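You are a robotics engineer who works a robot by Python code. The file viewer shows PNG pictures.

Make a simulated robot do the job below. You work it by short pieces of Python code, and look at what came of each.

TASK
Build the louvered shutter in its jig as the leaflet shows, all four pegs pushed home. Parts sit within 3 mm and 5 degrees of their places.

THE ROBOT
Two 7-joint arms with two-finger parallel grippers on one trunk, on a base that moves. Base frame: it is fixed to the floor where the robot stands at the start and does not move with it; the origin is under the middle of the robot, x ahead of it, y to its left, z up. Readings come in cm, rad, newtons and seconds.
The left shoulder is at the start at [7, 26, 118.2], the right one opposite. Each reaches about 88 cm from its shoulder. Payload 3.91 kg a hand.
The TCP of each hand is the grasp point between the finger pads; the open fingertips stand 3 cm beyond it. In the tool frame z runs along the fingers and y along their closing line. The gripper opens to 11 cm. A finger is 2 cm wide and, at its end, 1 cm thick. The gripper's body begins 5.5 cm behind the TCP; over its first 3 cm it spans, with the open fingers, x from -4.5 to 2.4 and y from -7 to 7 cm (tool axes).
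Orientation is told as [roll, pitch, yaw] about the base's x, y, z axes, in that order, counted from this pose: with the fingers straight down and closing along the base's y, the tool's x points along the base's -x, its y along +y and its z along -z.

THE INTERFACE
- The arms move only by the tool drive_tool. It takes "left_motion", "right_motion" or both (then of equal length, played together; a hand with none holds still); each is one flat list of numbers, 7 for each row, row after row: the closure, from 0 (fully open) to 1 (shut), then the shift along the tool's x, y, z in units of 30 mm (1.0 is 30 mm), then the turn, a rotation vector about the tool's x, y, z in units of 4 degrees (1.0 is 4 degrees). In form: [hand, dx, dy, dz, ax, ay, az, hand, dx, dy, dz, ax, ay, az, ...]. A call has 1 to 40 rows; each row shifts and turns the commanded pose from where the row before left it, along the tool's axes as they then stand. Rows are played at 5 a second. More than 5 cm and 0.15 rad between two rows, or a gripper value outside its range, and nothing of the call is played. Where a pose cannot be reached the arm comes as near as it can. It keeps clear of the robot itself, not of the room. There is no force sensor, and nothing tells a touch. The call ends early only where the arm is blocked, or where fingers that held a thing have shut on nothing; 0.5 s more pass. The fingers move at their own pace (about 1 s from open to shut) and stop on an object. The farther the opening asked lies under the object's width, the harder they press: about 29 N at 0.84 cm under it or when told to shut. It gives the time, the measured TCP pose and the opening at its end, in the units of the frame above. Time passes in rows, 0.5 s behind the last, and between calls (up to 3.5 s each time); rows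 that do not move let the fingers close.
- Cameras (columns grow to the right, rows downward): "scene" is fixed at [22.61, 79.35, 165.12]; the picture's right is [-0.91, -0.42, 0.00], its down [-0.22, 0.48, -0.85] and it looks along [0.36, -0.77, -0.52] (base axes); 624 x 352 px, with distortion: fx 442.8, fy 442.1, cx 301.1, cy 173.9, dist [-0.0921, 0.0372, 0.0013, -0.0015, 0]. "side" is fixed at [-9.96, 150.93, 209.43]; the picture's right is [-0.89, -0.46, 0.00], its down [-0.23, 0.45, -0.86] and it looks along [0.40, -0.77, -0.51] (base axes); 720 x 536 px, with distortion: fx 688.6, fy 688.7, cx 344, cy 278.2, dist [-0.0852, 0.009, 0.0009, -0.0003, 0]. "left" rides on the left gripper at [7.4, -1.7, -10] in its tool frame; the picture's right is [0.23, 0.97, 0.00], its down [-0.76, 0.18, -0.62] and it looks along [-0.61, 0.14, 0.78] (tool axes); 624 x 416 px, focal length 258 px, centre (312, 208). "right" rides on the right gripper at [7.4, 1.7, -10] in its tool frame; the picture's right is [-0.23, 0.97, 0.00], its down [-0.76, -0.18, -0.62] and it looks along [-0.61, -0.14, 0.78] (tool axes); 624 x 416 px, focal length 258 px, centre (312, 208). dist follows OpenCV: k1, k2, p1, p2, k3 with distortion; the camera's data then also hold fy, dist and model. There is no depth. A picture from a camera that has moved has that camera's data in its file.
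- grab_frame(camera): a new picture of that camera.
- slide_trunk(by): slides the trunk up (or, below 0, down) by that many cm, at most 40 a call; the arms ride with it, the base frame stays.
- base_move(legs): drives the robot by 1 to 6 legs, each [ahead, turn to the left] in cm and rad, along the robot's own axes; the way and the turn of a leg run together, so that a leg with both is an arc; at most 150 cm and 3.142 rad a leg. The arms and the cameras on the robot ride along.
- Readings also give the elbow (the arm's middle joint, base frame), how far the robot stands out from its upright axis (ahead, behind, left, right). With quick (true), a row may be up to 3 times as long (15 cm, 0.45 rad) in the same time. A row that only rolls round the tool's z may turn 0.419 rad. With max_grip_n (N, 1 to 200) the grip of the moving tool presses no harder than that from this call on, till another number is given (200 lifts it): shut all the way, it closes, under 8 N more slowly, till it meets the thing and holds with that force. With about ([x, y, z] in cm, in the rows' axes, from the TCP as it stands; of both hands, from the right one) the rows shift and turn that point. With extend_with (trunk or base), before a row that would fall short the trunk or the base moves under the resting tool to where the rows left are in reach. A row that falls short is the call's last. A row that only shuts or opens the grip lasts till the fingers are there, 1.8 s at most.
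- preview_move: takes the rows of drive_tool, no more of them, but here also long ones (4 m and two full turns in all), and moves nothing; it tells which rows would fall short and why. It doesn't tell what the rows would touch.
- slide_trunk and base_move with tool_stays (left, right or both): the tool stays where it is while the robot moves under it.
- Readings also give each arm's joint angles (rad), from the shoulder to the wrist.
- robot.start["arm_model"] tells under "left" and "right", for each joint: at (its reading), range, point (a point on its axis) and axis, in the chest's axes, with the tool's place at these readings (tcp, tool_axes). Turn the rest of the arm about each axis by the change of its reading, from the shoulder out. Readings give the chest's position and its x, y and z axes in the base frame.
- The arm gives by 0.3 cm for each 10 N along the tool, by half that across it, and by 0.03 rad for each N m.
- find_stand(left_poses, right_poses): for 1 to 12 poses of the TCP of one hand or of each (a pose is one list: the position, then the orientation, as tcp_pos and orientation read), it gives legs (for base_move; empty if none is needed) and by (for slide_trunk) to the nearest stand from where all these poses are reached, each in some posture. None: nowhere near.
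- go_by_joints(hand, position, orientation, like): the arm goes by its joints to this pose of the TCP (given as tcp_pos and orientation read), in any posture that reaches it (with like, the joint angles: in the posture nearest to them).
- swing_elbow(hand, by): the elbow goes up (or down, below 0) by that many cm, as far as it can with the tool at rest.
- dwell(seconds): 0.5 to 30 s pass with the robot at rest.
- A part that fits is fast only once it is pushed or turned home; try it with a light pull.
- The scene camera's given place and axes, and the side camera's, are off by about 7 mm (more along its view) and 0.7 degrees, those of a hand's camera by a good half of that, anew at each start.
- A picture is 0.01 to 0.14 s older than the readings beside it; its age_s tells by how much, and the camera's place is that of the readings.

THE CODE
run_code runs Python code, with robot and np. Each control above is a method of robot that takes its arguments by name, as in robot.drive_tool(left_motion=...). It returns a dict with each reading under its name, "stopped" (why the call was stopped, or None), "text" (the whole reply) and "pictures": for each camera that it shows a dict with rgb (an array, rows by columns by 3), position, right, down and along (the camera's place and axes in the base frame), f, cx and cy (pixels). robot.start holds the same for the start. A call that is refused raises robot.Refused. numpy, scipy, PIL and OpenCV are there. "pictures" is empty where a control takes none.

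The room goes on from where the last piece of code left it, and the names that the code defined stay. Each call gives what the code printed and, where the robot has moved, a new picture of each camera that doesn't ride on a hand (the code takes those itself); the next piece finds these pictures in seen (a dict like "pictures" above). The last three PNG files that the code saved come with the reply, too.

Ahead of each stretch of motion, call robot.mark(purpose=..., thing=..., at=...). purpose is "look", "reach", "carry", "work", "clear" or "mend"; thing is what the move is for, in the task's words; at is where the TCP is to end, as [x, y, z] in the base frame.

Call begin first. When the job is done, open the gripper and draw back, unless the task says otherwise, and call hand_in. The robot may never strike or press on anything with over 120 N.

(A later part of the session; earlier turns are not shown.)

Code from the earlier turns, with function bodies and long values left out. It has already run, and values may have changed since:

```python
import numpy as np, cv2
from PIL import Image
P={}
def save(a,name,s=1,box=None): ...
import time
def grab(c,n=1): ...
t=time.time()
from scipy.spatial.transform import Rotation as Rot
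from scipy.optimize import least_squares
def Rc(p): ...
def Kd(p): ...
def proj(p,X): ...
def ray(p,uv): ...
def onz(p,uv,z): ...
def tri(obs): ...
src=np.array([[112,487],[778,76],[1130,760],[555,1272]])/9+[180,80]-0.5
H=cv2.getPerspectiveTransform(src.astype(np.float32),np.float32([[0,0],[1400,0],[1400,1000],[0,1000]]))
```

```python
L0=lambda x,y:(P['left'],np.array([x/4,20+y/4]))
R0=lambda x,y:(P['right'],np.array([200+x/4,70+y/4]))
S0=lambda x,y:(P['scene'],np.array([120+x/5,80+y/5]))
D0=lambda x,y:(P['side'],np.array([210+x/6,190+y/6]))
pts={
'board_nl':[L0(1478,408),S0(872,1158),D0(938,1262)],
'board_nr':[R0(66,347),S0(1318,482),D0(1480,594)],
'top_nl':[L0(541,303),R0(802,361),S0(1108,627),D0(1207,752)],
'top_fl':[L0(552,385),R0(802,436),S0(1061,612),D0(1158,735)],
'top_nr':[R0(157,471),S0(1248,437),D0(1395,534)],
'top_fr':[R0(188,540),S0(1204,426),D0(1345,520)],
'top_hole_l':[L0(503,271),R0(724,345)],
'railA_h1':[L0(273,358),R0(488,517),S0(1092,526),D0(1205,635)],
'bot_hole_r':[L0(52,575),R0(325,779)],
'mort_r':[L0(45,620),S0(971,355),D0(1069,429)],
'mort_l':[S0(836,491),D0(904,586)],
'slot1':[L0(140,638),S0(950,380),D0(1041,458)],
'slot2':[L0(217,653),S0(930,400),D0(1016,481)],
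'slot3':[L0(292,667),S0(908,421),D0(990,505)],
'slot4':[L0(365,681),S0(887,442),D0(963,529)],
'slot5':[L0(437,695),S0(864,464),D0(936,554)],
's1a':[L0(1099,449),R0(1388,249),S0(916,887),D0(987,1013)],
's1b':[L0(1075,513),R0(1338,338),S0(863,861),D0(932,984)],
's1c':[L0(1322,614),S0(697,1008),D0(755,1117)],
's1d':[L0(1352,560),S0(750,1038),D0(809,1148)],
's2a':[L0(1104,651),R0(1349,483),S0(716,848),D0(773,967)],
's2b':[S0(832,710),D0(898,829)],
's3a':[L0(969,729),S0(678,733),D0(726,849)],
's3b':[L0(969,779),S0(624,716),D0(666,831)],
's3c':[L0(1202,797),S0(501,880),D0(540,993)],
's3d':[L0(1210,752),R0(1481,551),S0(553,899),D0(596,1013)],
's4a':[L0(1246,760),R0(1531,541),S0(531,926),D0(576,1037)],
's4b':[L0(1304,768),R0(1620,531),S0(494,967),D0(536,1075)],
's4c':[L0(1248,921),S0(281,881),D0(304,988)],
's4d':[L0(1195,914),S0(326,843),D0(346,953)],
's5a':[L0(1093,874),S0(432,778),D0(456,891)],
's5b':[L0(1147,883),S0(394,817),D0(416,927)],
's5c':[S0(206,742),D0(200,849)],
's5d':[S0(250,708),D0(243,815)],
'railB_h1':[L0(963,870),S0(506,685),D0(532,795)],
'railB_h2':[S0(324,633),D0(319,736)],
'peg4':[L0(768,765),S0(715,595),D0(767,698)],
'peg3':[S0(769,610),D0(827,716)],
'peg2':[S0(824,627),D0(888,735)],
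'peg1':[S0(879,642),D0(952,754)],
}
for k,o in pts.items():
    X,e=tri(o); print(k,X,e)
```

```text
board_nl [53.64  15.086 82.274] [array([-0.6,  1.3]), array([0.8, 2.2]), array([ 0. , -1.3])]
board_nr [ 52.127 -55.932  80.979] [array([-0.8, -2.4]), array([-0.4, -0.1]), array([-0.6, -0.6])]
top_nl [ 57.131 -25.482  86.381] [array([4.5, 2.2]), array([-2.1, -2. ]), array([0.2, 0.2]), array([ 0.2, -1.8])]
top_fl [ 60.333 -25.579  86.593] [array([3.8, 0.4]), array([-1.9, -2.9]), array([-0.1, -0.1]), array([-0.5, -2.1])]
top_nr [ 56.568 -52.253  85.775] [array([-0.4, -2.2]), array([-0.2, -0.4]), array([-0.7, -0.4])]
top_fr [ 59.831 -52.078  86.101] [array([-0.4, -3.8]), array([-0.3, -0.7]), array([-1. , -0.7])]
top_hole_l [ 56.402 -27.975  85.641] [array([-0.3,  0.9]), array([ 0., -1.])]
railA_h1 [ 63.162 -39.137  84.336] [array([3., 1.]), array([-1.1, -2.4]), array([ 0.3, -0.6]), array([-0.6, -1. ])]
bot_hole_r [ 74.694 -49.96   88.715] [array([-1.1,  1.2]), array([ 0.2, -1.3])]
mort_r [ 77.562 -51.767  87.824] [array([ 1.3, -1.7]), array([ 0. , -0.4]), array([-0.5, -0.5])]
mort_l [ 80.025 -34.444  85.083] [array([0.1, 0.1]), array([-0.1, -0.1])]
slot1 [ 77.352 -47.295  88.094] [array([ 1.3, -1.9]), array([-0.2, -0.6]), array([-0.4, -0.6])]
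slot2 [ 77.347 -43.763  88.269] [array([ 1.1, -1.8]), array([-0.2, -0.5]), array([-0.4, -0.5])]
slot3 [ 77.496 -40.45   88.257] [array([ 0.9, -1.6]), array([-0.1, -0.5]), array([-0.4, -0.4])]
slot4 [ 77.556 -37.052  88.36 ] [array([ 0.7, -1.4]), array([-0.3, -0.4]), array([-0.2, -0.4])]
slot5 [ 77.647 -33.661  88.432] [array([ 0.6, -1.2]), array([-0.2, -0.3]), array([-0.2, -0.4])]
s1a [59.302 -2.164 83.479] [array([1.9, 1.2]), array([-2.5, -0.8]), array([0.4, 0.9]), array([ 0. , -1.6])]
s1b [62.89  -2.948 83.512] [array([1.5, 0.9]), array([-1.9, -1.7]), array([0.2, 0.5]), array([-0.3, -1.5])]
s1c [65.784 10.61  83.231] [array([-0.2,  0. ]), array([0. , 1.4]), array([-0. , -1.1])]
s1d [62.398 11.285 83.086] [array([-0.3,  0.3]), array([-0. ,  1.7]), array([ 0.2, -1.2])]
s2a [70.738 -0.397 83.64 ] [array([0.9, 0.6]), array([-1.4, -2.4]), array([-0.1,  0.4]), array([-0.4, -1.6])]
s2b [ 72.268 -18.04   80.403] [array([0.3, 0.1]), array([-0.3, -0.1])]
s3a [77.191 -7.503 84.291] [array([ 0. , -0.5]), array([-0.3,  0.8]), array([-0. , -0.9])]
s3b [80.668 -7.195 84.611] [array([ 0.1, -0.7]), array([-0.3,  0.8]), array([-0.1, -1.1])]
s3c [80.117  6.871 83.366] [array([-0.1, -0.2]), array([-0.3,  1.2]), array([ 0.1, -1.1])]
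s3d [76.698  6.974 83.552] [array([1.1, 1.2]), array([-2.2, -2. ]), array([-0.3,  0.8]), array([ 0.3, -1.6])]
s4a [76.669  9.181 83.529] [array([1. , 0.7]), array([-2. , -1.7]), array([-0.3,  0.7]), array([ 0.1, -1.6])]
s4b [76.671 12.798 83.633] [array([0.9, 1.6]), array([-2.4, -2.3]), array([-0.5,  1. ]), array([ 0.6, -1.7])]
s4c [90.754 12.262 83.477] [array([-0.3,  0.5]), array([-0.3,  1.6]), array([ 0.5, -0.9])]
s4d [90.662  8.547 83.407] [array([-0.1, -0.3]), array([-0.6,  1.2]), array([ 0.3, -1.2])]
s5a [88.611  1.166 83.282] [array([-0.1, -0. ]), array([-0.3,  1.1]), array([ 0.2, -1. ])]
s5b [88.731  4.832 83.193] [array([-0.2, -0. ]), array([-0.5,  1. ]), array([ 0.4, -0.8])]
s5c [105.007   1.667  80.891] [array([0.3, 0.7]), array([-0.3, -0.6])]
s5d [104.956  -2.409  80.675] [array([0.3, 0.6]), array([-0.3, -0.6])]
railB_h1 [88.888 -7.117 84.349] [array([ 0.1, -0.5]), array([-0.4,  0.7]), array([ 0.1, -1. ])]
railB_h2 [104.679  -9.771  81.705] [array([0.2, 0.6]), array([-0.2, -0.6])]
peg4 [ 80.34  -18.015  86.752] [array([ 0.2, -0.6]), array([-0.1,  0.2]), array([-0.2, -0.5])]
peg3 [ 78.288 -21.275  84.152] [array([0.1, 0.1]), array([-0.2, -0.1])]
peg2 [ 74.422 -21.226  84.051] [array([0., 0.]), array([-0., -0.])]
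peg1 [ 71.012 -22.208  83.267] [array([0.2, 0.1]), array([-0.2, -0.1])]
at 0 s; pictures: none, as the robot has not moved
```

```python
S9=lambda x,y:(P['scene'],np.array([180+x/9,80+y/9]))
Lf=lambda x,y:(P['left'],np.array([x/2.5,y/2.5]))
Rf=lambda x,y:(P['right'],np.array([x/2.5,y/2.5]))
pts.update({
'leaf_bl':[L0(932,782),S0(607,703),D0(648,817)],
'leaf_tl':[S0(361,270),D0(391,328)],
'leaf_tr':[S0(732,42),D0(789,49)],
'board_fl':[S0(66,832),D0(54,936)],
'bench_nr':[Rf(341,408),S0(1381,408),D0(1580,503)],
'bot_tl_f':[S0(799,501),D0(859,597)],
'bot_tl_n':[S0(843,514),D0(910,612)],
'jig_nl':[R0(819,675),S0(856,558),D0(922,662)],
'jig_nr':[R0(249,753),S0(1033,376),D0(1142,455)],
'knot':[Rf(435,433),S0(1323,430),D0(1499,526)],
'white':[R0(753,141),S0(975,1118),D0(1049,1339)],
'wood':[L0(720,147),R0(537,155),S0(1081,990),D0(1188,1209)],
'brass':[R0(396,195),S0(1130,886),D0(1257,1088)],
'redspot':[Lf(1104,346),(P['side'],np.array([339.3,438.8]))],
})
cams=['scene','side','left','right']
def adj(p,d):
    q=dict(p); R=Rc(p); U,_,Vt=np.linalg.svd(R); R=U@Vt
    R2=R@Rot.from_rotvec(d[3:6]).as_matrix()
    q['position']=p['position']+R@d[:3]; q['right'],q['down'],q['along']=R2.T
    return q
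def cname(p):
    for c in cams:
        if p is P[c]: return c
names=list(pts)
X0=np.array([tri(pts[k])[0] for k in names])
flat=['s1a','s1b','s1c','s1d','s2a','s2b','s4a','s4b','s4c','s4d','s5a','s5b','s5c','s5d','s3c','s3d']
eqz=[flat,['board_nl','board_nr','board_fl'],['top_nl','top_fl','top_nr','top_fr'],['mort_r','mort_l','slot1','slot2','slot3','slot4','slot5','bot_tl_f','bot_tl_n'],['railA_h1','railB_h1','railB_h2'],['peg1','peg2','peg3','peg4'],['leaf_tl','leaf_tr'],['jig_nl','jig_nr']]
def res(v):
    D={c:v[6*i:6*i+6] for i,c in enumerate(cams)}
    Q={c:adj(P[c],D[c]) for c in cams}
    X=dict(zip(names,v[24:].reshape(-1,3)))
    r=[]
    for k in names:
        for p,uv in pts[k]: r+=list((proj(Q[cname(p)],X[k])[0]-uv)/0.4)
    for c in cams:
        s=1 if c in('scene','side') else .55
        r+=list(D[c][:3]/(np.array([.45,.45,.8])*s))+list(D[c][3:]/(0.008*s))
    for g in eqz:
        z=np.array([X[k][2] for k in g]); r+=list((z-z.mean())/0.03)
    return np.array(r)
sol=least_squares(res,np.r_[np.zeros(24),X0.ravel()],loss='soft_l1')
print(sol.cost,len(sol.fun)); print(sol.x[:24].reshape(4,6))
XB=dict(zip(names,sol.x[24:].reshape(-1,3)))
for k in names: print(k,XB[k])
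D0s={c:sol.x[6*i:6*i+6] for i,c in enumerate(cams)}
Q={c:adj(P[c],D0s[c]) for c in cams}
save(P['scene']['rgb'],'s.png',7,(310,0,480,190))
save(P['side']['rgb'],'d.png',3,(360,100,720,536))
```

```text
52.95776371068847 379
[[-0.141 -0.025 -1.615  0.006  0.002 -0.009]
 [-0.016 -0.552  0.536  0.002  0.001 -0.005]
 [ 0.08  -0.121 -0.046 -0.007 -0.001 -0.   ]
 [-0.029  0.01   0.301  0.004  0.001 -0.   ]]
board_nl [53.394 14.939 83.159]
board_nr [ 51.559 -54.673  83.161]
top_nl [ 56.709 -25.493  87.558]
top_fl [ 60.077 -25.611  87.573]
top_nr [ 55.866 -51.326  87.569]
top_fr [ 59.364 -51.425  87.575]
top_hole_l [ 56.523 -27.996  85.475]
railA_h1 [ 62.795 -38.849  85.372]
bot_hole_r [ 74.764 -49.941  88.623]
mort_r [ 76.404 -49.788  90.059]
mort_l [ 77.017 -28.798  90.06 ]
slot1 [ 76.436 -45.786  90.061]
slot2 [ 76.544 -42.511  90.062]
slot3 [ 76.656 -39.242  90.06 ]
slot4 [ 76.768 -36.001  90.06 ]
slot5 [ 76.895 -32.735  90.059]
s1a [59.087 -2.425 84.1  ]
s1b [62.707 -3.204 84.099]
s1c [65.513 10.534 84.099]
s1d [62.081 11.224 84.092]
s2a [70.613 -0.634 84.105]
s2b [ 70.366 -14.812  84.098]
s3a [76.759 -7.311 85.42 ]
s3b [80.249 -7.028 85.705]
s3c [79.872  6.812 84.105]
s3d [76.469  6.736 84.088]
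s4a [76.45   8.91  84.077]
s4b [76.496 12.564 84.098]
s4c [90.552 12.191 84.103]
s4d [90.417  8.502 84.103]
s5a [88.313  1.188 84.101]
s5b [88.364  4.881 84.096]
s5c [102.431   4.241  84.098]
s5d [102.216   0.455  84.098]
railB_h1 [88.48  -6.965 85.37 ]
railB_h2 [101.759  -6.459  85.37 ]
peg4 [ 79.827 -17.645  87.973]
peg3 [ 76.096 -17.629  87.973]
peg2 [ 72.28  -17.482  87.973]
peg1 [ 68.515 -17.477  87.973]
leaf_bl [82.765 -9.492 84.091]
leaf_tl [ 97.783  -9.699 110.071]
leaf_tr [ 96.394 -51.511 110.072]
board_fl [105.281  13.393  83.16 ]
bench_nr [ 50.103 -69.751  81.914]
bot_tl_f [ 78.665 -26.611  90.06 ]
bot_tl_n [ 75.423 -26.468  90.06 ]
jig_nl [ 73.902 -25.117  87.692]
jig_nr [ 73.027 -53.492  87.675]
knot [ 53.403 -64.282  82.045]
white [ 61.789 -18.705  48.716]
wood [ 59.35  -33.522  48.594]
brass [ 59.206 -43.595  50.799]
redspot [53.535 30.953 81.916]
at 0 s; pictures: s.png, d.png
```

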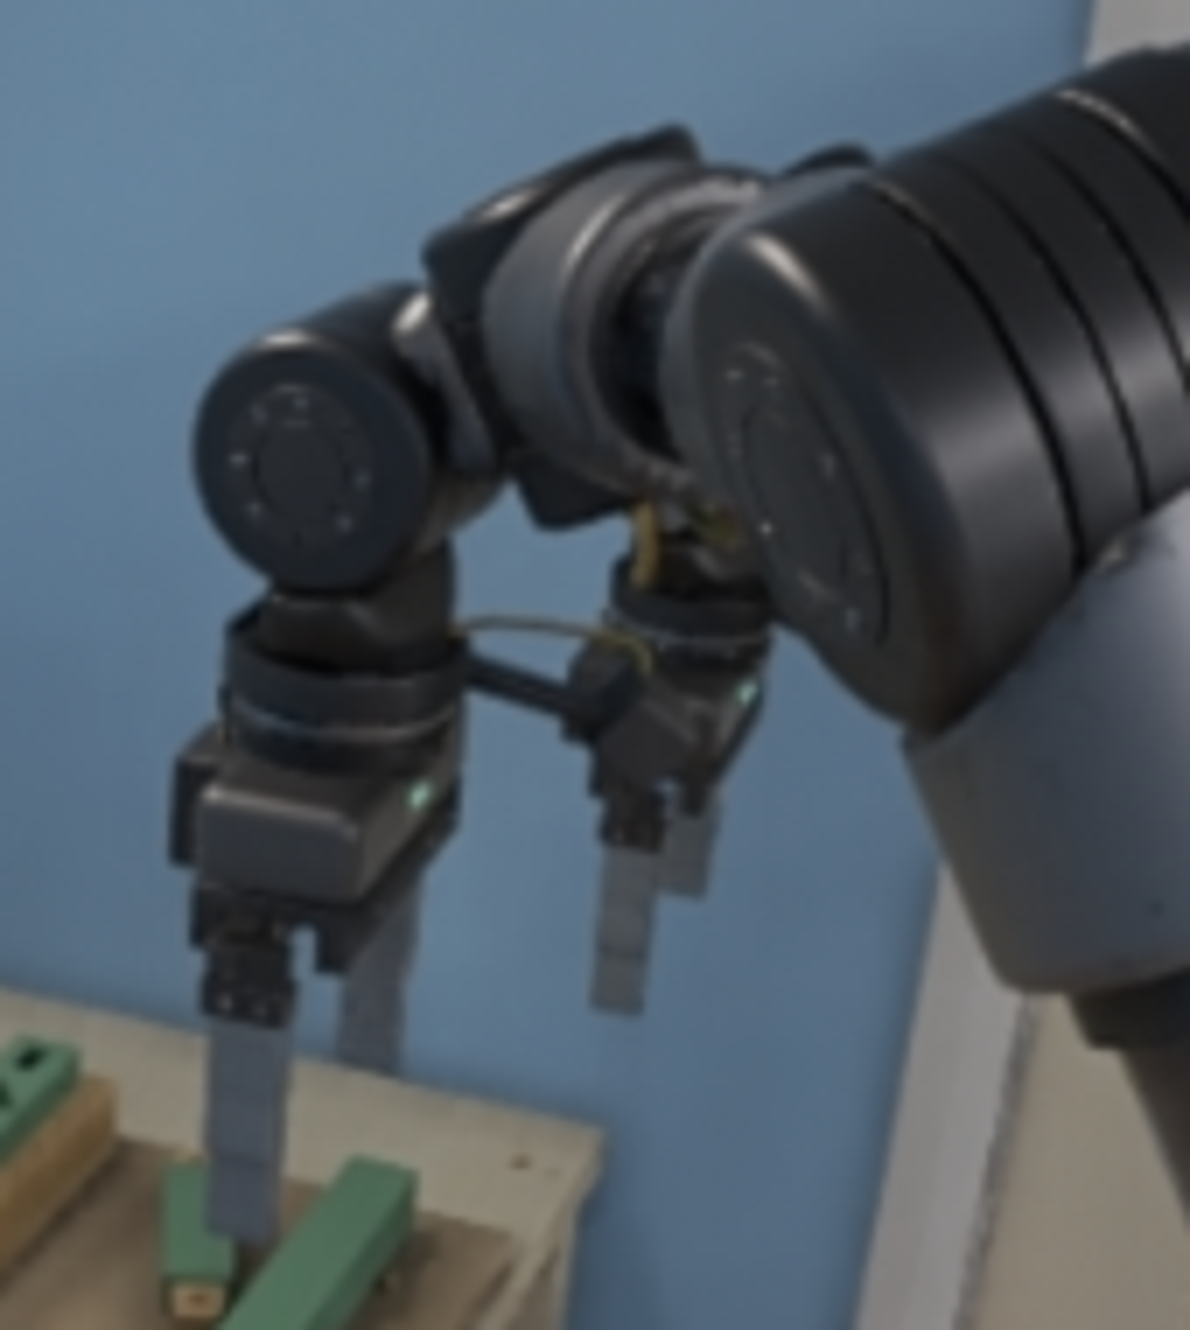

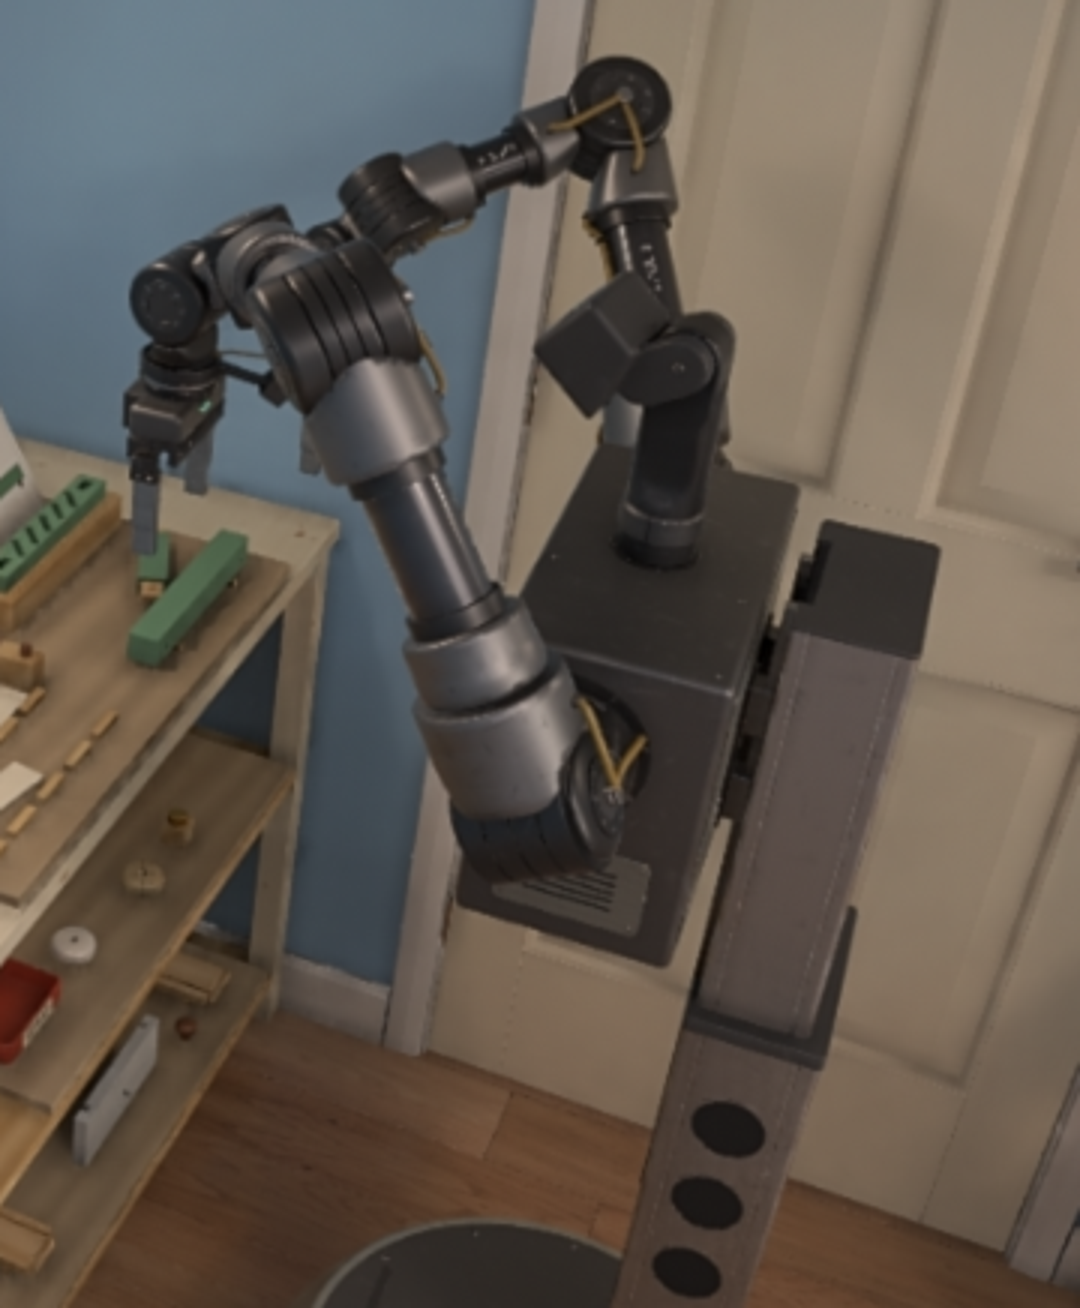

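```python
print('wall right',onz(Q['side'],[(360+385/3,100+1042/3),(360+290/3,100+1005/3),(360+690/3,100+1135/3),(360+1000/3,100+1250/3)],0))
print('leg',onz(Q['side'],[(360+268/3,100+1020/3)],0))
print('back edge',onz(Q['side'],[(150,402),(215,347)],82))
for z in (20,25,30,35): print('base',z,onz(Q['side'],[(360+315/3,100+1305/3),(360+380/3,100+1240/3),(360+480/3,100+1220/3),(360+610/3,100+1250/3)],z)[:,:2].ravel())
v=ray(Q['side'],(348,200))[0]; 
for y in(-72,-75,-78): print('corner',Q['side']['position']+v*(y-Q['side']['position'][1])/v[1])
AM=robot.start['arm_model']
def rodr(a,t):
    K=np.array([[0,-a[2],a[1]],[a[2],0,-a[0]],[-a[1],a[0],0]]); return np.eye(3)+np.sin(t)*K+(1-np.cos(t))*K@K
ARM={}
for h in('left','right'):
    m=AM[h]; ax=np.array(m['axis']); ax/=np.linalg.norm(ax,axis=1)[:,None]
    T=np.array(m['tool_axes']).T; U,_,Vt=np.linalg.svd(T)
    ARM[h]=dict(at=np.array(m['at']),rng=np.array(m['range']),pt=np.array(m['point']),ax=ax,tcp=np.array(m['tcp']),R=U@Vt)
def fk(h,q,full=False):
    m=ARM[h]; R=np.eye(3); t=np.zeros(3); pts_=[];axs=[]
    for i in range(7):
        p=R@m['pt'][i]+t; a=R@m['ax'][i]; pts_.append(p);axs.append(a)
        Ri=rodr(a,q[i]-m['at'][i]); R=Ri@R; t=Ri@(t-p)+p
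    pos=R@m['tcp']+t
    return (pos,R@m['R'],np.array(pts_),np.array(axs)) if full else (pos,R@m['R'])
RD=np.diag([-1.,1,-1])
def o2R(o): return Rot.from_euler('xyz',o).as_matrix()@RD
def R2o(R): return Rot.from_matrix(R@RD.T).as_euler('xyz')
for h in('left','right'):
    p,R,pp,aa=fk(h,np.zeros(7),True); print(h,p,R,pp,aa,sep='\n')
import os; print(os.cpu_count())
```

```text
wall right [[ 34.884 -70.464   0.   ]
 [ 49.599 -71.436   0.   ]
 [ -8.048 -72.164   0.   ]
 [-48.774 -69.834   0.   ]]
leg [[ 51.372 -67.009   0.   ]]
back edge [[107.543  43.289  82.   ]
 [107.227  13.116  82.   ]]
base 20 [ 24.837  -5.476  21.185 -17.771  11.559 -25.992  -3.279 -28.422]
base 25 [ 23.929  -1.37   20.373 -13.34   11.001 -21.344  -3.446 -23.71 ]
base 30 [ 23.021   2.737  19.561  -8.909  10.443 -16.697  -3.613 -18.998]
base 35 [ 22.113   6.844  18.749  -4.478   9.885 -12.049  -3.78  -14.287]
corner [104.199 -72.     99.755]
corner [105.735 -75.     98.272]
corner [107.271 -78.     96.789]
left
[  6.978  26.01  -87.78 ]
[[-1.  0.  0.]
 [ 0.  1. -0.]
 [-0. -0. -1.]]
[[  6.98   18.8     0.01 ]
 [  6.976  26.04    0.016]
 [  6.977  26.029 -11.339]
 [ 10.085  26.019 -37.828]
 [  6.989  26.013 -61.034]
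 [  6.984  26.013 -68.78 ]
 [  6.984  26.013 -74.28 ]]
[[ 0. -1.  0.]
 [ 1.  0.  0.]
 [-0.  0.  1.]
 [-0. -1.  0.]
 [ 1. -0.  0.]
 [-0. -1.  0.]
 [-0.  0.  1.]]
right
[  6.994 -26.005 -87.804]
[[-1.  0.  0.]
 [ 0.  1. -0.]
 [-0. -0. -1.]]
[[  6.98  -18.76    0.01 ]
 [  6.981 -25.99    0.01 ]
 [  6.985 -25.991 -11.353]
 [ 10.087 -25.996 -37.841]
 [  6.991 -25.994 -61.053]
 [  6.992 -25.996 -68.804]
 [  6.996 -25.999 -74.304]]
[[ 0. -1.  0.]
 [-1.  0. -0.]
 [ 0. -0. -1.]
 [-0. -1.  0.]
 [-1.  0. -0.]
 [-0. -1.  0.]
 [ 0. -0. -1.]]
2
at 0 s; pictures: none, as the robot has not moved
```

```python
def unit(v): v=np.array(v,float); return v/np.linalg.norm(v)
def Rzx(z,x):
    z=unit(z); x=np.array(x,float); x=unit(x-z*(x@z)); return np.array([x,np.cross(z,x),z]).T
def Rz(a): return rodr(np.array([0,0,1.]),a)
rad=np.radians
def ik(h,p,R,q0,it=80):
    m=ARM[h]; q=np.array(q0,float); lo,hi=m['rng'].T; mid=(lo+hi)/2
    for i in range(it):
        pos,Rq,pp,aa=fk(h,q,True)
        e=np.r_[(p-pos)/30,Rot.from_matrix(R@Rq.T).as_rotvec()]
        J=np.r_[np.cross(aa,pos-pp).T/30,aa.T]
        Ji=J.T@np.linalg.inv(J@J.T+1e-3*np.eye(6))
        u=(q-mid)/(hi-lo)*2
        dq=Ji@e+(np.eye(7)-Ji@J)@(-0.25*u**5)*(i<it-8)
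        dq*=min(1,0.4/max(1e-9,abs(dq).max())); q=np.clip(q+dq,lo,hi)
    return q,np.linalg.norm(e),np.minimum(q-lo,hi-q).min(),pp
def ikw(h,p,R,st,q0):
    C=Rz(st[2]); c=np.array([st[0],st[1],st[3]])
    q,e,mg,pp=ik(h,C.T@(np.array(p,float)-c),C.T@R,q0)
    return q,e,mg,pp@C.T+c
print('railA h2',onz(Q['right'],R0(261,639)[1],85.2),onz(Q['right'],R0(488,517)[1],85.2))
def tilt(az,el,camtop=True):
    # fingers point along azimuth az (deg), el deg below the horizontal
    a=np.array([np.cos(rad(az)),np.sin(rad(az)),0]); z=np.cos(rad(el))*a+[0,0,-np.sin(rad(el))]; x=np.sin(rad(el))*a+[0,0,np.cos(rad(el))]
    return Rzx(z,x if camtop else -x)
keys=[('right','railA',(66,-45.5,86.3),tilt(114,67,False)),
('right','mortR',(74.6,-49.8,96.3),tilt(-1.7,23)),
('right','mortL',(75.2,-28.8,96.3),tilt(-1.7,23)),
('right','slot1',(76.4,-45.8,107),tilt(-45,90)),
('right','slot5',(76.9,-32.7,103),tilt(-45,90)),
('right','hand',(68,-20,112),tilt(0,90)),
('right','top',(58,-38.4,88),tilt(-90,90)),
('right','top2',(76.7,-39.3,108),tilt(-90,90)),
('right','pegLR',(71,-49.8,90),tilt(-1.7,35)),
('right','pegLRb',(71,-49.8,90),tilt(-1.7,45,False)),
('right','pegUL',(71,-28.8,103),tilt(-1.7,35)),
('left','railB',(90,-6.8,86),tilt(0,45)),
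('left','railBb',(90,-6.8,86),tilt(0,55,False)),
('left','mortL',(75.2,-28.8,99),tilt(-1.7,40)),
('left','s5',(93,3,86.4),tilt(0,90)),
('left','s1',(62,4,86.4),tilt(-100,90)),
('left','s2',(68.7,-7.7,86.4),tilt(-90,90)),
('left','hand',(68,-17,104),tilt(-90,0)),
]
q0={h:np.array(robot.start[h+'_joint angles']) for h in('left','right')}
for st in [(20,-2.5,-0.25,118.2),(20,-3.5,-0.35,118.2)]:
    print(st)
    for h,n,p,R in keys:
        best=None
        for s in (q0[h],[1,.5,0,1,0,-.5,0],[1.5,.8,-1.2 if h=='left' else 1.2,1,0,0,0]):
            q,e,mg,pp=ikw(h,p,R,st,s)
            sc=mg-100*e
            if best is None or sc>best[0]: best=(sc,q,e,mg,pp)
        print(h,n,best[1].round(2),'e%.3f m%.2f'%best[2:4],'elbow',best[4][3].round(0))
```

```text
railA h2 [[ 67.722 -51.401  85.2  ]] [[ 62.913 -38.886  85.2  ]]
(20, -2.5, -0.25, 118.2)
right railA [ 1.64  0.62 -2.01  1.29 -1.19  0.56  0.03] e0.000 m0.28 elbow [ 47. -56. 119.]
right mortR [ 0.84  1.01 -0.98  1.94 -0.32 -0.68 -1.71] e0.000 m0.57 elbow [ 30. -64. 105.]
right mortL [ 1.07  0.63 -1.39  2.1  -0.16 -1.26 -1.65] e0.000 m0.42 elbow [ 43. -56. 103.]
right slot1 [ 2.08 -0.18  2.33  1.03  1.27  0.75  1.33] e0.000 m0.20 elbow [ 54. -33. 135.]
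right slot5 [ 2.02  0.13 -2.16  1.21 -1.24  0.59  0.01] e0.000 m0.23 elbow [ 54. -40. 133.]
right hand [ 2.57 -0.4   2.57  1.72  1.14  0.65  0.61] e0.562 m0.00 elbow [ 44. -22. 147.]
right top [ 1.76  0.63 -2.01  2.05 -1.21 -0.01  1.13] e0.000 m0.26 elbow [ 46. -57. 123.]
right top2 [ 2.14 -0.3   2.4   1.13  1.23  0.75  2.17] e0.000 m0.10 elbow [ 54. -28. 136.]
right pegLR [ 0.77  1.02 -0.93  1.94 -0.57 -0.69 -1.59] e0.000 m0.57 elbow [ 29. -63. 104.]
right pegLRb [ 0.95  0.97 -0.98  1.89 -0.93 -0.65  1.8 ] e0.000 m0.54 elbow [ 33. -63. 106.]
right pegUL [ 1.96  0.39 -1.99  2.26 -1.17 -0.84  0.04] e0.000 m0.26 elbow [ 50. -49. 131.]
left railB [ 0.89  0.22 -0.83  1.42 -0.85 -1.42 -1.31] e0.000 m0.59 elbow [64. 19. 96.]
left railBb [ 0.73  0.04 -0.68  1.4   0.51 -1.57  0.36] e0.000 m0.44 elbow [59. 14. 91.]
left mortL [ 1.03 -0.27 -1.1   1.39 -0.14 -1.86 -1.74] e0.000 m0.13 elbow [ 60.   1. 101.]
left s5 [ 1.6   0.06 -2.27  0.55 -1.19  0.6  -0.72] e0.000 m0.28 elbow [ 70.  11. 117.]
left s1 [ 1.73  0.39 -2.03  2.24 -1.17 -0.12 -1.27] e0.000 m0.27 elbow [ 71.  23. 122.]
left s2 [ 1.71  0.13 -1.99  1.74 -1.15  0.07 -1.3 ] e0.000 m0.31 elbow [ 70.  14. 122.]
left hand [ 1.    0.61 -1.26  2.02 -0.15 -0.05 -2.  ] e0.000 m0.49 elbow [ 65.  33. 101.]
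(20, -3.5, -0.35, 118.2)
right railA [ 1.64  0.42 -2.05  1.16 -1.18  0.63  0.  ] e0.000 m0.29 elbow [ 47. -55. 119.]
right mortR [ 0.97  0.86 -1.1   1.87 -0.33 -0.68 -1.72] e0.000 m0.65 elbow [ 30. -63. 104.]
right mortL [ 1.11  0.48 -1.41  2.   -0.21 -1.22 -1.63] e0.000 m0.51 elbow [ 42. -55. 103.]
right slot1 [ 2.03  0.03 -2.43  0.83 -1.25  0.9  -0.4 ] e0.000 m0.13 elbow [ 51. -41. 133.]
right slot5 [ 1.99 -0.06 -2.2   1.01 -1.23  0.7  -0.07] e0.000 m0.24 elbow [ 52. -38. 132.]
right hand [ 2.57 -0.4   2.57  1.65  1.21  0.63  0.67] e0.735 m0.00 elbow [ 42. -25. 147.]
right top [ 1.76  0.47 -2.01  1.96 -1.18  0.03  1.1 ] e0.000 m0.28 elbow [ 45. -56. 123.]
right top2 [ 2.1  -0.32  2.53  0.91  1.26  0.86  2.31] e0.000 m0.03 elbow [ 52. -32. 134.]
right pegLR [ 0.91  0.87 -1.05  1.87 -0.59 -0.7  -1.6 ] e0.000 m0.64 elbow [ 29. -63. 103.]
right pegLRb [ 1.04  0.81 -1.06  1.8  -0.94 -0.66  1.78] e0.000 m0.52 elbow [ 32. -63. 105.]
right pegUL [ 1.9   0.29 -1.9   2.15 -1.13 -0.82 -0.09] e0.000 m0.33 elbow [ 48. -50. 129.]
left railB [ 0.73  0.31 -0.62  1.59 -0.79 -1.52 -1.47] e0.000 m0.49 elbow [64. 19. 93.]
left railBb [ 0.64  0.17 -0.48  1.58 -0.01 -1.64  0.78] e0.000 m0.37 elbow [60. 15. 90.]
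left mortL [ 1.   -0.13 -1.07  1.55 -0.11 -1.96 -1.76] e0.000 m0.05 elbow [ 63.   0. 100.]
left s5 [ 1.62  0.35 -2.03  0.86 -1.26  0.32 -0.67] e0.000 m0.21 elbow [ 73.  16. 119.]
left s1 [ 1.73  0.53 -2.05  2.36 -1.19 -0.18 -1.2 ] e0.000 m0.16 elbow [ 73.  23. 122.]
left s2 [ 1.72  0.29 -2.    1.89 -1.16  0.02 -1.22] e0.000 m0.31 elbow [ 73.  13. 122.]
left hand [ 0.89  0.75 -1.15  2.13 -0.16 -0.09 -2.01] e0.000 m0.38 elbow [ 66.  33. 101.]
at 0 s; pictures: none, as the robot has not moved
```

```python
r=robot.preview_move(right_motion=[0,-5,0,0,0,0,-20]); print(r)
def ikw2(h,p,R,st,q0,it=80):
    return ikw(h,p,R,st,q0)
for st in [(21,-3,-0.3,130),(21,-3,-0.3,137)]:
    print(st)
    for h,n,p,R in keys:
        best=None
        for s in ([1,.4,-.6,1,0,-.5,-1],[1,.4,-.6,1,0,-.5,1]):
            q,e,mg,pp=ikw(h,p,R,st,s)
            sc=mg-100*e
            if best is None or sc>best[0]: best=(sc,q,e,mg,pp)
        print(h,n,best[1].round(2),'e%.3f m%.2f'%best[2:4],'elbow',best[4][3].round(0))
print([a for a in dir(robot) if not a.startswith('_')])
```

```text
{'stopped': None, 'text': 'right hand would fall short: row 1 (row 1: joint 2, 5 at its end (1 is at the shoulder); short by 1.5 cm and 0.14 rad; another posture of the arm reaches the last pose; with extend_with the robot looks for a place from which the rows are in reach)', 'right hand would fall short': 'row 1 (row 1: joint 2, 5 at its end (1 is at the shoulder); short by 1.5 cm and 0.14 rad; another posture of the arm reaches the last pose; with extend_with the robot looks for a place from which the rows are in reach)', 'pictures': {}}
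(21, -3, -0.3, 130)
right railA [ 1.37  0.47 -1.93  1.01 -1.15  0.48 -0.14] e0.000 m0.32 elbow [ 48. -54. 122.]
right mortR [ 0.8   0.9  -1.31  1.74  0.12 -0.55 -1.93] e0.000 m0.78 elbow [ 30. -62. 113.]
right mortL [ 0.95  0.51 -1.73  1.86  0.64 -1.03 -2.18] e0.000 m0.66 elbow [ 42. -53. 109.]
right slot1 [ 1.83  0.27 -2.13  1.05 -1.26  0.45 -0.3 ] e0.000 m0.20 elbow [ 52. -48. 138.]
right slot5 [ 1.76  0.1  -2.05  1.16 -1.21  0.35 -0.01] e0.000 m0.25 elbow [ 56. -42. 136.]
right hand [ 2.03  0.03 -1.97  1.67 -1.14  0.42 -0.23] e0.000 m0.33 elbow [ 54. -38. 146.]
right top [ 1.42  0.56 -1.94  1.84 -1.17 -0.24  0.96] e0.000 m0.29 elbow [ 46. -56. 124.]
right top2 [ 1.86  0.19 -2.11  1.15 -1.24  0.46  0.66] e0.000 m0.23 elbow [ 53. -45. 139.]
right pegLR [ 0.74  0.9  -1.26  1.72 -0.1  -0.59 -1.85] e0.000 m0.79 elbow [ 29. -62. 112.]
right pegLRb [ 0.51  0.72 -0.62  1.68 -0.68 -0.72  1.22] e0.000 m0.78 elbow [ 29. -57. 105.]
right pegUL [ 1.39  0.46 -1.68  2.12 -1.1  -1.16 -0.48] e0.000 m0.37 elbow [ 49. -54. 123.]
left railB [ 0.88  0.34 -1.26  1.33 -0.42 -1.21 -1.3 ] e0.000 m0.74 elbow [ 66.  21. 107.]
left railBb [ 0.64  0.19 -0.72  1.3  -0.2  -1.32  1.15] e0.000 m0.59 elbow [ 60.  18. 101.]
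left mortL [ 0.93 -0.16 -1.28  1.35 -0.21 -1.73 -1.48] e0.000 m0.25 elbow [ 62.   2. 109.]
left s5 [ 1.02  0.15 -0.16  0.44 -1.08 -1.33 -1.82] e0.000 m0.39 elbow [ 69.  15. 113.]
left s1 [ 1.37  0.46 -2.01  2.09 -1.18 -0.41 -1.43] e0.000 m0.28 elbow [ 72.  23. 122.]
left s2 [ 1.41  0.2  -1.96  1.63 -1.16 -0.19 -1.42] e0.000 m0.30 elbow [ 72.  13. 123.]
left hand [ 0.83  0.66 -1.43  1.9   0.07  0.09 -2.22] e0.000 m0.61 elbow [ 64.  32. 109.]
(21, -3, -0.3, 137)
right railA [ 1.22  0.33 -1.94  0.68 -1.12  0.53 -0.31] e0.000 m0.34 elbow [ 50. -49. 123.]
right mortR [ 0.75  0.81 -1.41  1.55  0.28 -0.43 -1.98] e0.000 m0.96 elbow [ 31. -60. 117.]
right mortL [ 0.82  0.46 -1.72  1.67  0.69 -0.87 -2.2 ] e0.000 m0.78 elbow [ 40. -51. 112.]
right slot1 [ 1.67  0.28 -2.04  0.99 -1.25  0.32 -0.34] e0.000 m0.22 elbow [ 53. -48. 139.]
right slot5 [ 1.6   0.09 -1.99  1.06 -1.21  0.22 -0.08] e0.000 m0.25 elbow [ 56. -42. 137.]
right hand [ 1.87  0.02 -1.98  1.65 -1.15  0.26 -0.24] e0.000 m0.32 elbow [ 56. -39. 147.]
right top [ 1.21  0.54 -1.84  1.66 -1.14 -0.34  0.79] e0.000 m0.32 elbow [ 45. -55. 124.]
right top2 [ 1.71  0.2  -2.04  1.1  -1.23  0.32  0.62] e0.000 m0.24 elbow [ 54. -46. 141.]
right pegLR [ 0.7   0.82 -1.38  1.53  0.08 -0.47 -1.91] e0.000 m0.99 elbow [ 30. -60. 116.]
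right pegLRb [ 0.42  0.64 -0.64  1.51 -0.47 -0.63  0.99] e0.000 m1.00 elbow [ 28. -55. 109.]
right pegUL [ 0.91  0.58 -1.48  2.02 -0.1  -1.21 -1.7 ] e0.000 m0.50 elbow [ 40. -55. 117.]
left railB [ 0.82  0.27 -1.37  1.11 -0.14 -1.06 -1.45] e0.000 m0.68 elbow [ 64.  19. 112.]
left railBb [ 0.64  0.17 -0.84  1.08 -0.07 -1.11  1.14] e0.000 m0.57 elbow [ 60.  16. 108.]
left mortL [ 0.91 -0.16 -1.42  1.21 -0.18 -1.58 -1.36] e0.000 m0.24 elbow [ 61.   2. 115.]
left s5 [ 0.96  0.1  -0.16  0.32 -0.56 -1.22 -2.29] e0.000 m0.29 elbow [ 67.  13. 118.]
left s1 [ 1.15  0.48 -1.92  1.89 -1.16 -0.52 -1.65] e0.000 m0.31 elbow [ 70.  25. 122.]
left s2 [ 1.21  0.19 -1.88  1.43 -1.15 -0.3  -1.61] e0.000 m0.32 elbow [ 70.  14. 123.]
left hand [ 0.8   0.6  -1.57  1.72  0.21  0.23 -2.27] e0.000 m0.73 elbow [ 64.  31. 114.]
['Refused', 'start']
at 0 s; pictures: scene, side
```

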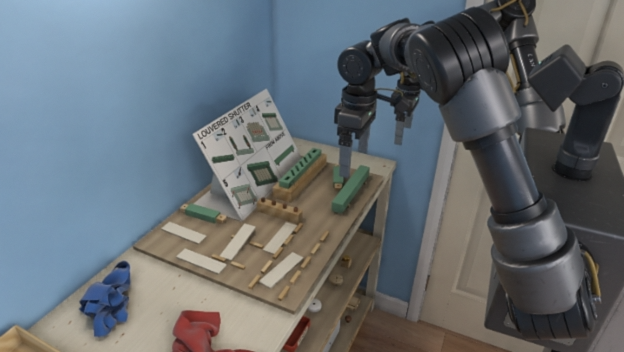

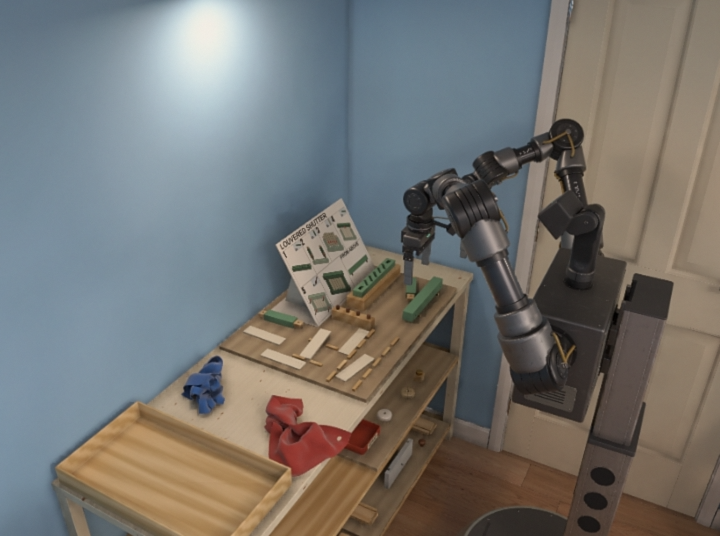

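```python
print(onz(Q['right'],np.array([(530,0),(553,40),(562,76),(600,185)])/2.5,0))
st=(22,3.5,-0.33,131)
SOL={}
for h,n,p,R in keys:
    best=None
    for s in ([1,.4,-.6,1,0,-.5,-1],[1.4,.4,-1.9,1,-1,0,0]):
        q,e,mg,pp=ikw(h,p,R,st,s)
        sc=mg-100*e
        if best is None or sc>best[0]: best=(sc,q,e,mg,pp)
    SOL[h,n]=best[1]
    print(h,n,best[1].round(2),'e%.3f m%.2f'%best[2:4],'elbow',best[4][3].round(0))
q1,e,mg,pp=ikw('right',(66,-46,101),tilt(111,70,False),st,SOL['right','railA']);print(q1,e,mg)
C=Rz(st[2]); c=np.array([st[0],st[1],st[3]])
for t in np.linspace(0,1,9):
    p,R,pp,aa=fk('right',q0['right']*(1-t)+q1*t,True)
    print((C@p+c).round(0),(C@pp[3]+c).round(0),(C@pp[4]+c).round(0),(C@R)[:,2].round(2))
```

```text
[[ 25.904 -70.177   0.   ]
 [ 31.074 -68.946   0.   ]
 [ 35.591 -69.564   0.   ]
 [ 51.41  -69.866   0.   ]]
right railA [ 1.36  0.38 -2.09  0.7  -1.16  0.68 -0.37] e0.000 m0.31 elbow [ 49. -46. 122.]
right mortR [ 0.88  0.94 -1.39  1.59  0.11 -0.36 -1.87] e0.000 m0.92 elbow [ 29. -57. 115.]
right mortL [ 0.89  0.63 -1.6   1.84  0.45 -0.88 -2.1 ] e0.000 m0.67 elbow [ 37. -50. 110.]
right slot1 [ 1.78  0.27 -2.16  0.86 -1.29  0.5  -0.52] e0.000 m0.18 elbow [ 52. -43. 137.]
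right slot5 [ 1.73  0.17 -2.05  1.11 -1.23  0.34 -0.15] e0.000 m0.24 elbow [ 54. -39. 136.]
right hand [ 2.01  0.14 -2.    1.72 -1.15  0.38 -0.33] e0.000 m0.31 elbow [ 52. -37. 146.]
right top [ 1.38  0.66 -1.89  1.75 -1.17 -0.22  0.73] e0.000 m0.30 elbow [ 43. -53. 124.]
right top2 [ 1.83  0.24 -2.13  1.04 -1.26  0.46  0.48] e0.000 m0.21 elbow [ 53. -41. 139.]
right pegLR [ 0.76  0.93 -1.27  1.57 -0.12 -0.39 -1.86] e0.000 m0.94 elbow [ 28. -56. 114.]
right pegLRb [ 0.73  0.87 -1.02  1.55 -0.52 -0.47  1.32] e0.000 m0.95 elbow [ 29. -55. 112.]
right pegUL [ 0.97  0.68 -1.2   2.11 -0.79 -1.1  -1.24] e0.000 m0.41 elbow [ 38. -52. 114.]
left railB [ 0.89  0.21 -1.29  1.19 -0.36 -1.22 -1.3 ] e0.000 m0.62 elbow [ 67.  21. 108.]
left railBb [ 0.78  0.15 -0.93  1.14 -0.44 -1.26  1.58] e0.000 m0.55 elbow [ 65.  20. 106.]
left mortL [ 0.98 -0.31 -1.31  1.07 -0.22 -1.62 -1.41] e0.000 m0.09 elbow [ 60.   3. 112.]
left s5 [ 1.01  0.08 -0.19  0.42 -0.96 -1.32 -1.82] e0.000 m0.39 elbow [ 70.  17. 114.]
left s1 [ 1.36  0.3  -2.02  1.99 -1.18 -0.38 -1.33] e0.000 m0.29 elbow [ 74.  22. 122.]
left s2 [ 1.37  0.06 -1.94  1.47 -1.17 -0.16 -1.4 ] e0.000 m0.30 elbow [ 72.  13. 122.]
left hand [ 0.9   0.52 -1.56  1.81  0.19  0.02 -2.21] e0.000 m0.70 elbow [ 68.  32. 110.]
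[ 1.698  0.57  -2.087  1.171 -1.224  0.617 -0.084] 2.7998785295591986e-15 0.2416972901950858
[ 51. -45. 126.] [ 27. -49. 158.] [ 47. -41. 151.] [-0. -0. -1.]
[ 46. -55. 126.] [ 17. -53. 154.] [ 40. -53. 151.] [ 0.16  0.1  -0.98]
[ 41. -61. 121.] [ 10. -56. 147.] [ 33. -62. 145.] [ 0.3   0.23 -0.93]
[ 40. -62. 113.] [  8. -59. 137.] [ 30. -67. 136.] [ 0.39  0.39 -0.84]
[ 43. -58. 105.] [ 12. -60. 129.] [ 34. -69. 126.] [ 0.39  0.55 -0.74]
[ 49. -53.  99.] [ 19. -61. 124.] [ 42. -66. 119.] [ 0.29  0.67 -0.68]
[ 55. -47.  96.] [ 29. -59. 123.] [ 52. -62. 117.] [ 0.13  0.7  -0.7 ]
[ 61. -44.  97.] [ 39. -56. 127.] [ 61. -56. 120.] [-0.04  0.59 -0.81]
[ 66. -46. 101.] [ 46. -51. 134.] [ 68. -50. 126.] [-0.12  0.32 -0.94]
at 0 s; pictures: none, as the robot has not moved
```

```python
ST={k:v for k,v in robot.start.items() if k not in('pictures','arm_model')}
LOG=[]
def upd(r,show=True):
    global ST
    ST={**ST,**{k:v for k,v in r.items() if k!='pictures'}}
    LOG.append(dict(ST))
    if show: print(r['text'])
    return r
IM={}
def snap(name,c,n=3):
    p=grab(c,n); p['cam']=c; p['st']=dict(ST); IM[name]=p; return p
for c in cams:
    P[c]['cam']=c; P[c]['st']=dict(ST); IM[c[0].upper()+'0' if c in('left','right') else c+'0']=P[c]
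robot.mark(purpose='reach',thing='rail',at=[70.8,-23.2,112.7])
upd(robot.base_move(legs=[[6,0.2],[15.5,0]]))
snap('L1','left');snap('R1','right')
save(IM['L1']['rgb'],'l.png',2.5);save(IM['R1']['rgb'],'r.png',2.5)
```

```text
time: 2.8
left_tcp_pos: [65.52, 14.09, 122.27]
left_orientation: [0.001, 0.0, 0.2]
left_gripper_width: 11.0
left_joint angles: [2.63, -0.042, -2.162, 1.602, -0.862, 1.038, -3.007]
left_elbow: [43.33, 30.21, 150.39]
right_tcp_pos: [70.06, -23.45, 112.76]
right_orientation: [0.001, 0.0, 0.198]
right_gripper_width: 11.01
right_joint angles: [-0.401, 2.471, 0.531, 2.091, -1.045, 0.646, 2.7]
right_elbow: [51.53, -39.43, 145.42]
trunk travel left (down, up): [-69.2, 24.8]
robot x, y, heading: [21.12, 3.96, 0.198]
stands out: [50.2, 28.4, 32.6, 56.4]
chest position: [20.92, 3.54, 118.21]
chest axes: [[0.9804, 0.1972, 0.0007], [-0.1972, 0.9804, 0.0001], [-0.0007, -0.0002, 1.0]]
at 3 s; pictures: scene, side, l.png, r.png
```

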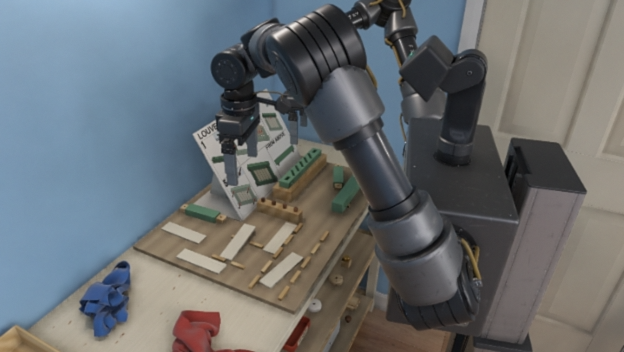

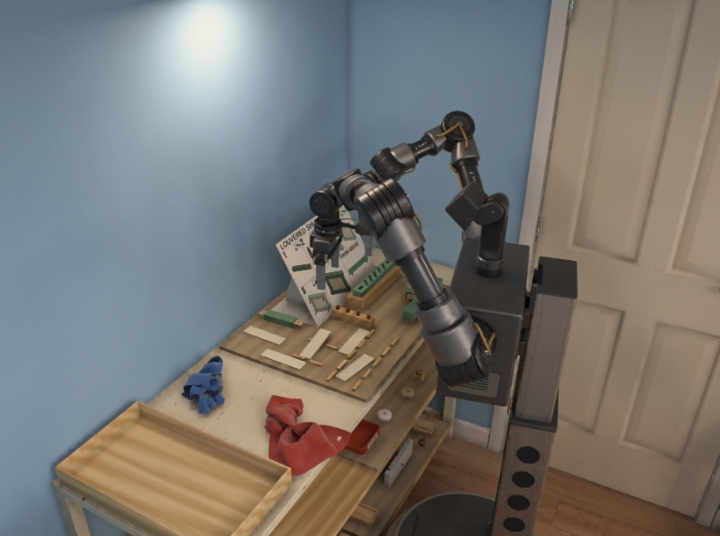

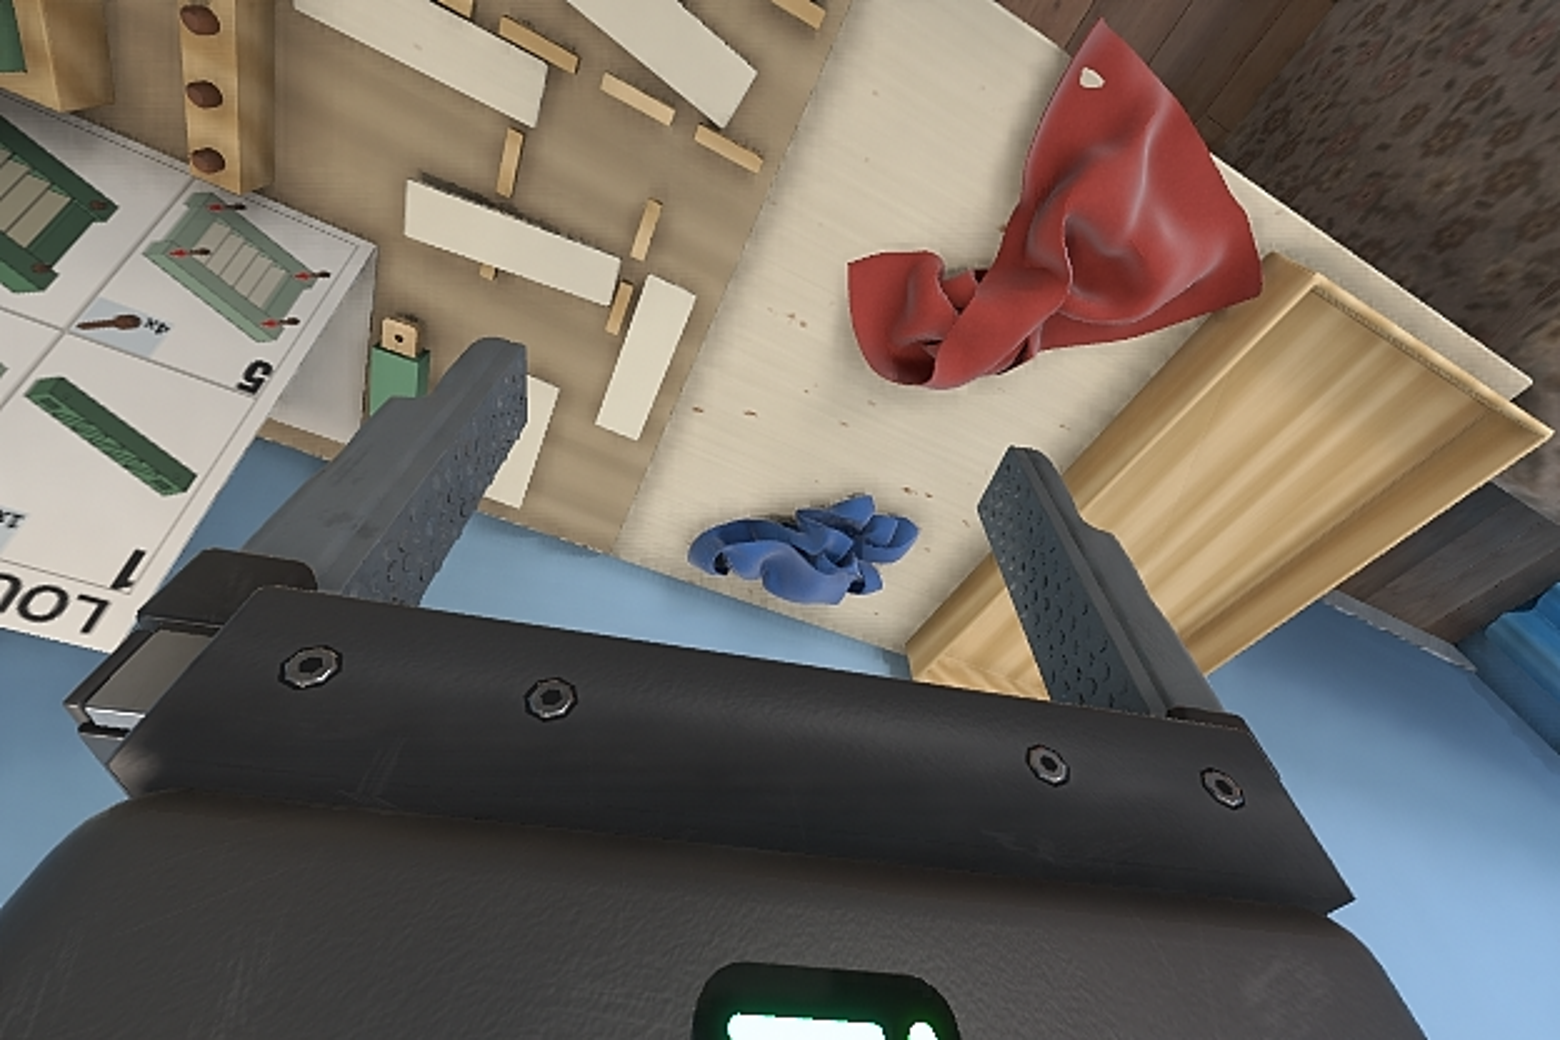

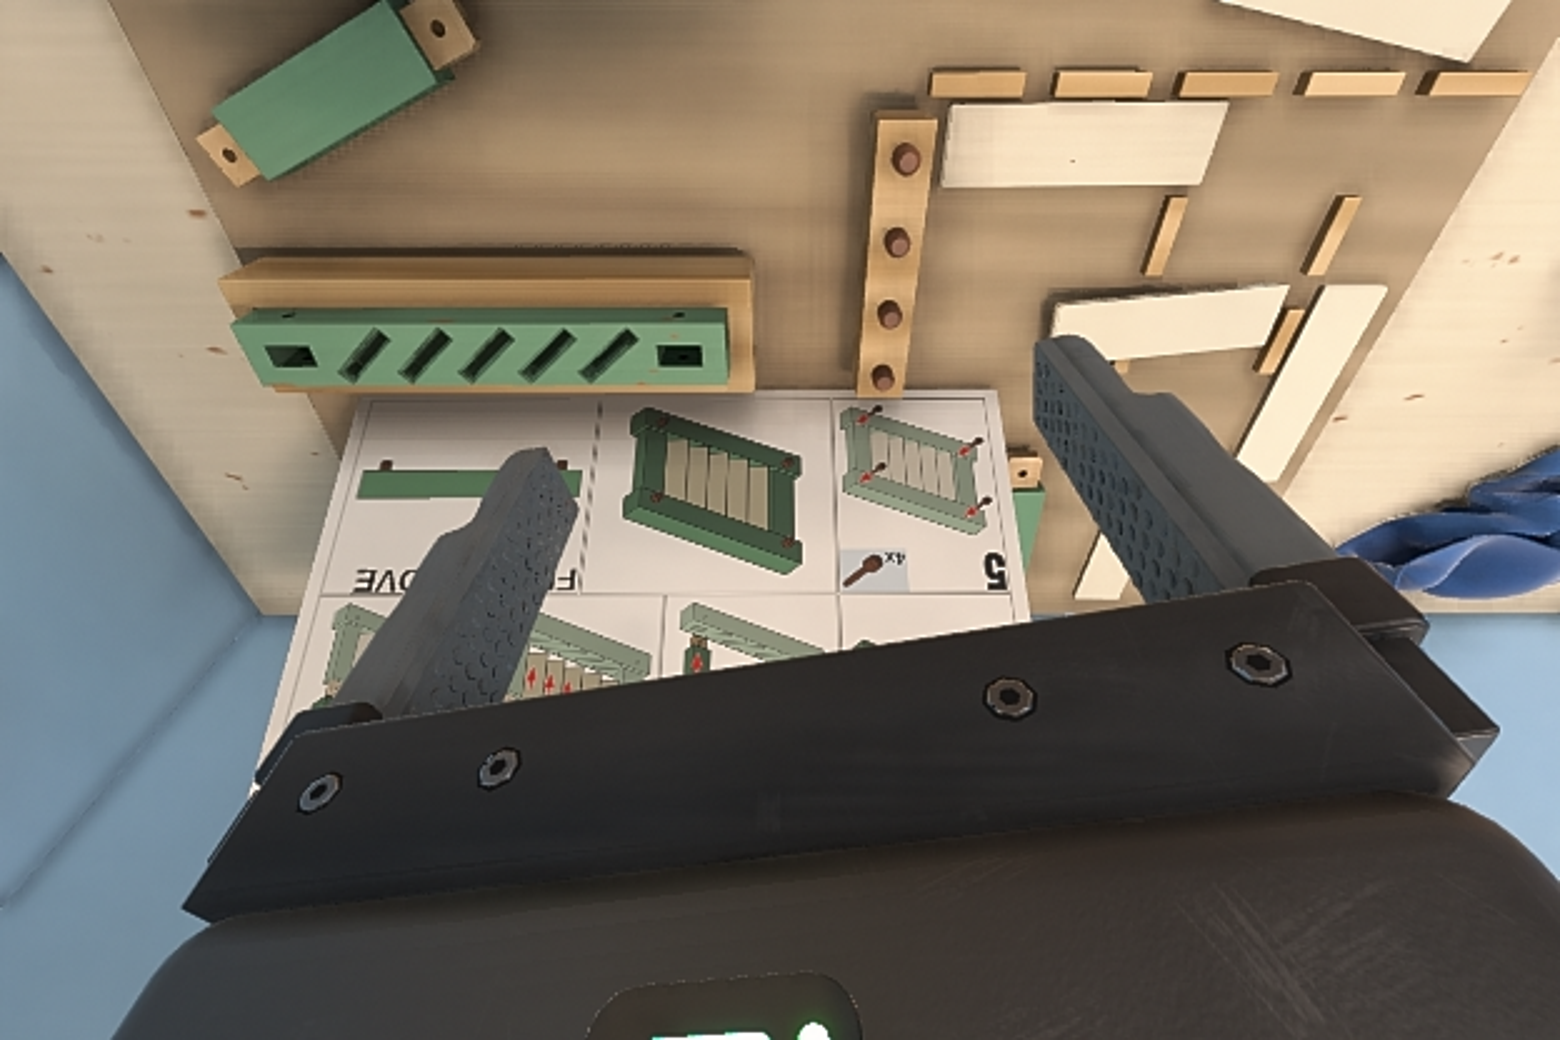

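```python
save(IM['R1']['rgb'],'a.png',7,(70,0,310,170))
save(IM['R1']['rgb'],'b.png',6,(330,10,600,260))
save(IM['L1']['rgb'],'c.png',6,(30,0,310,270))
```

```text
at 3 s; pictures: a.png, b.png, c.png
```

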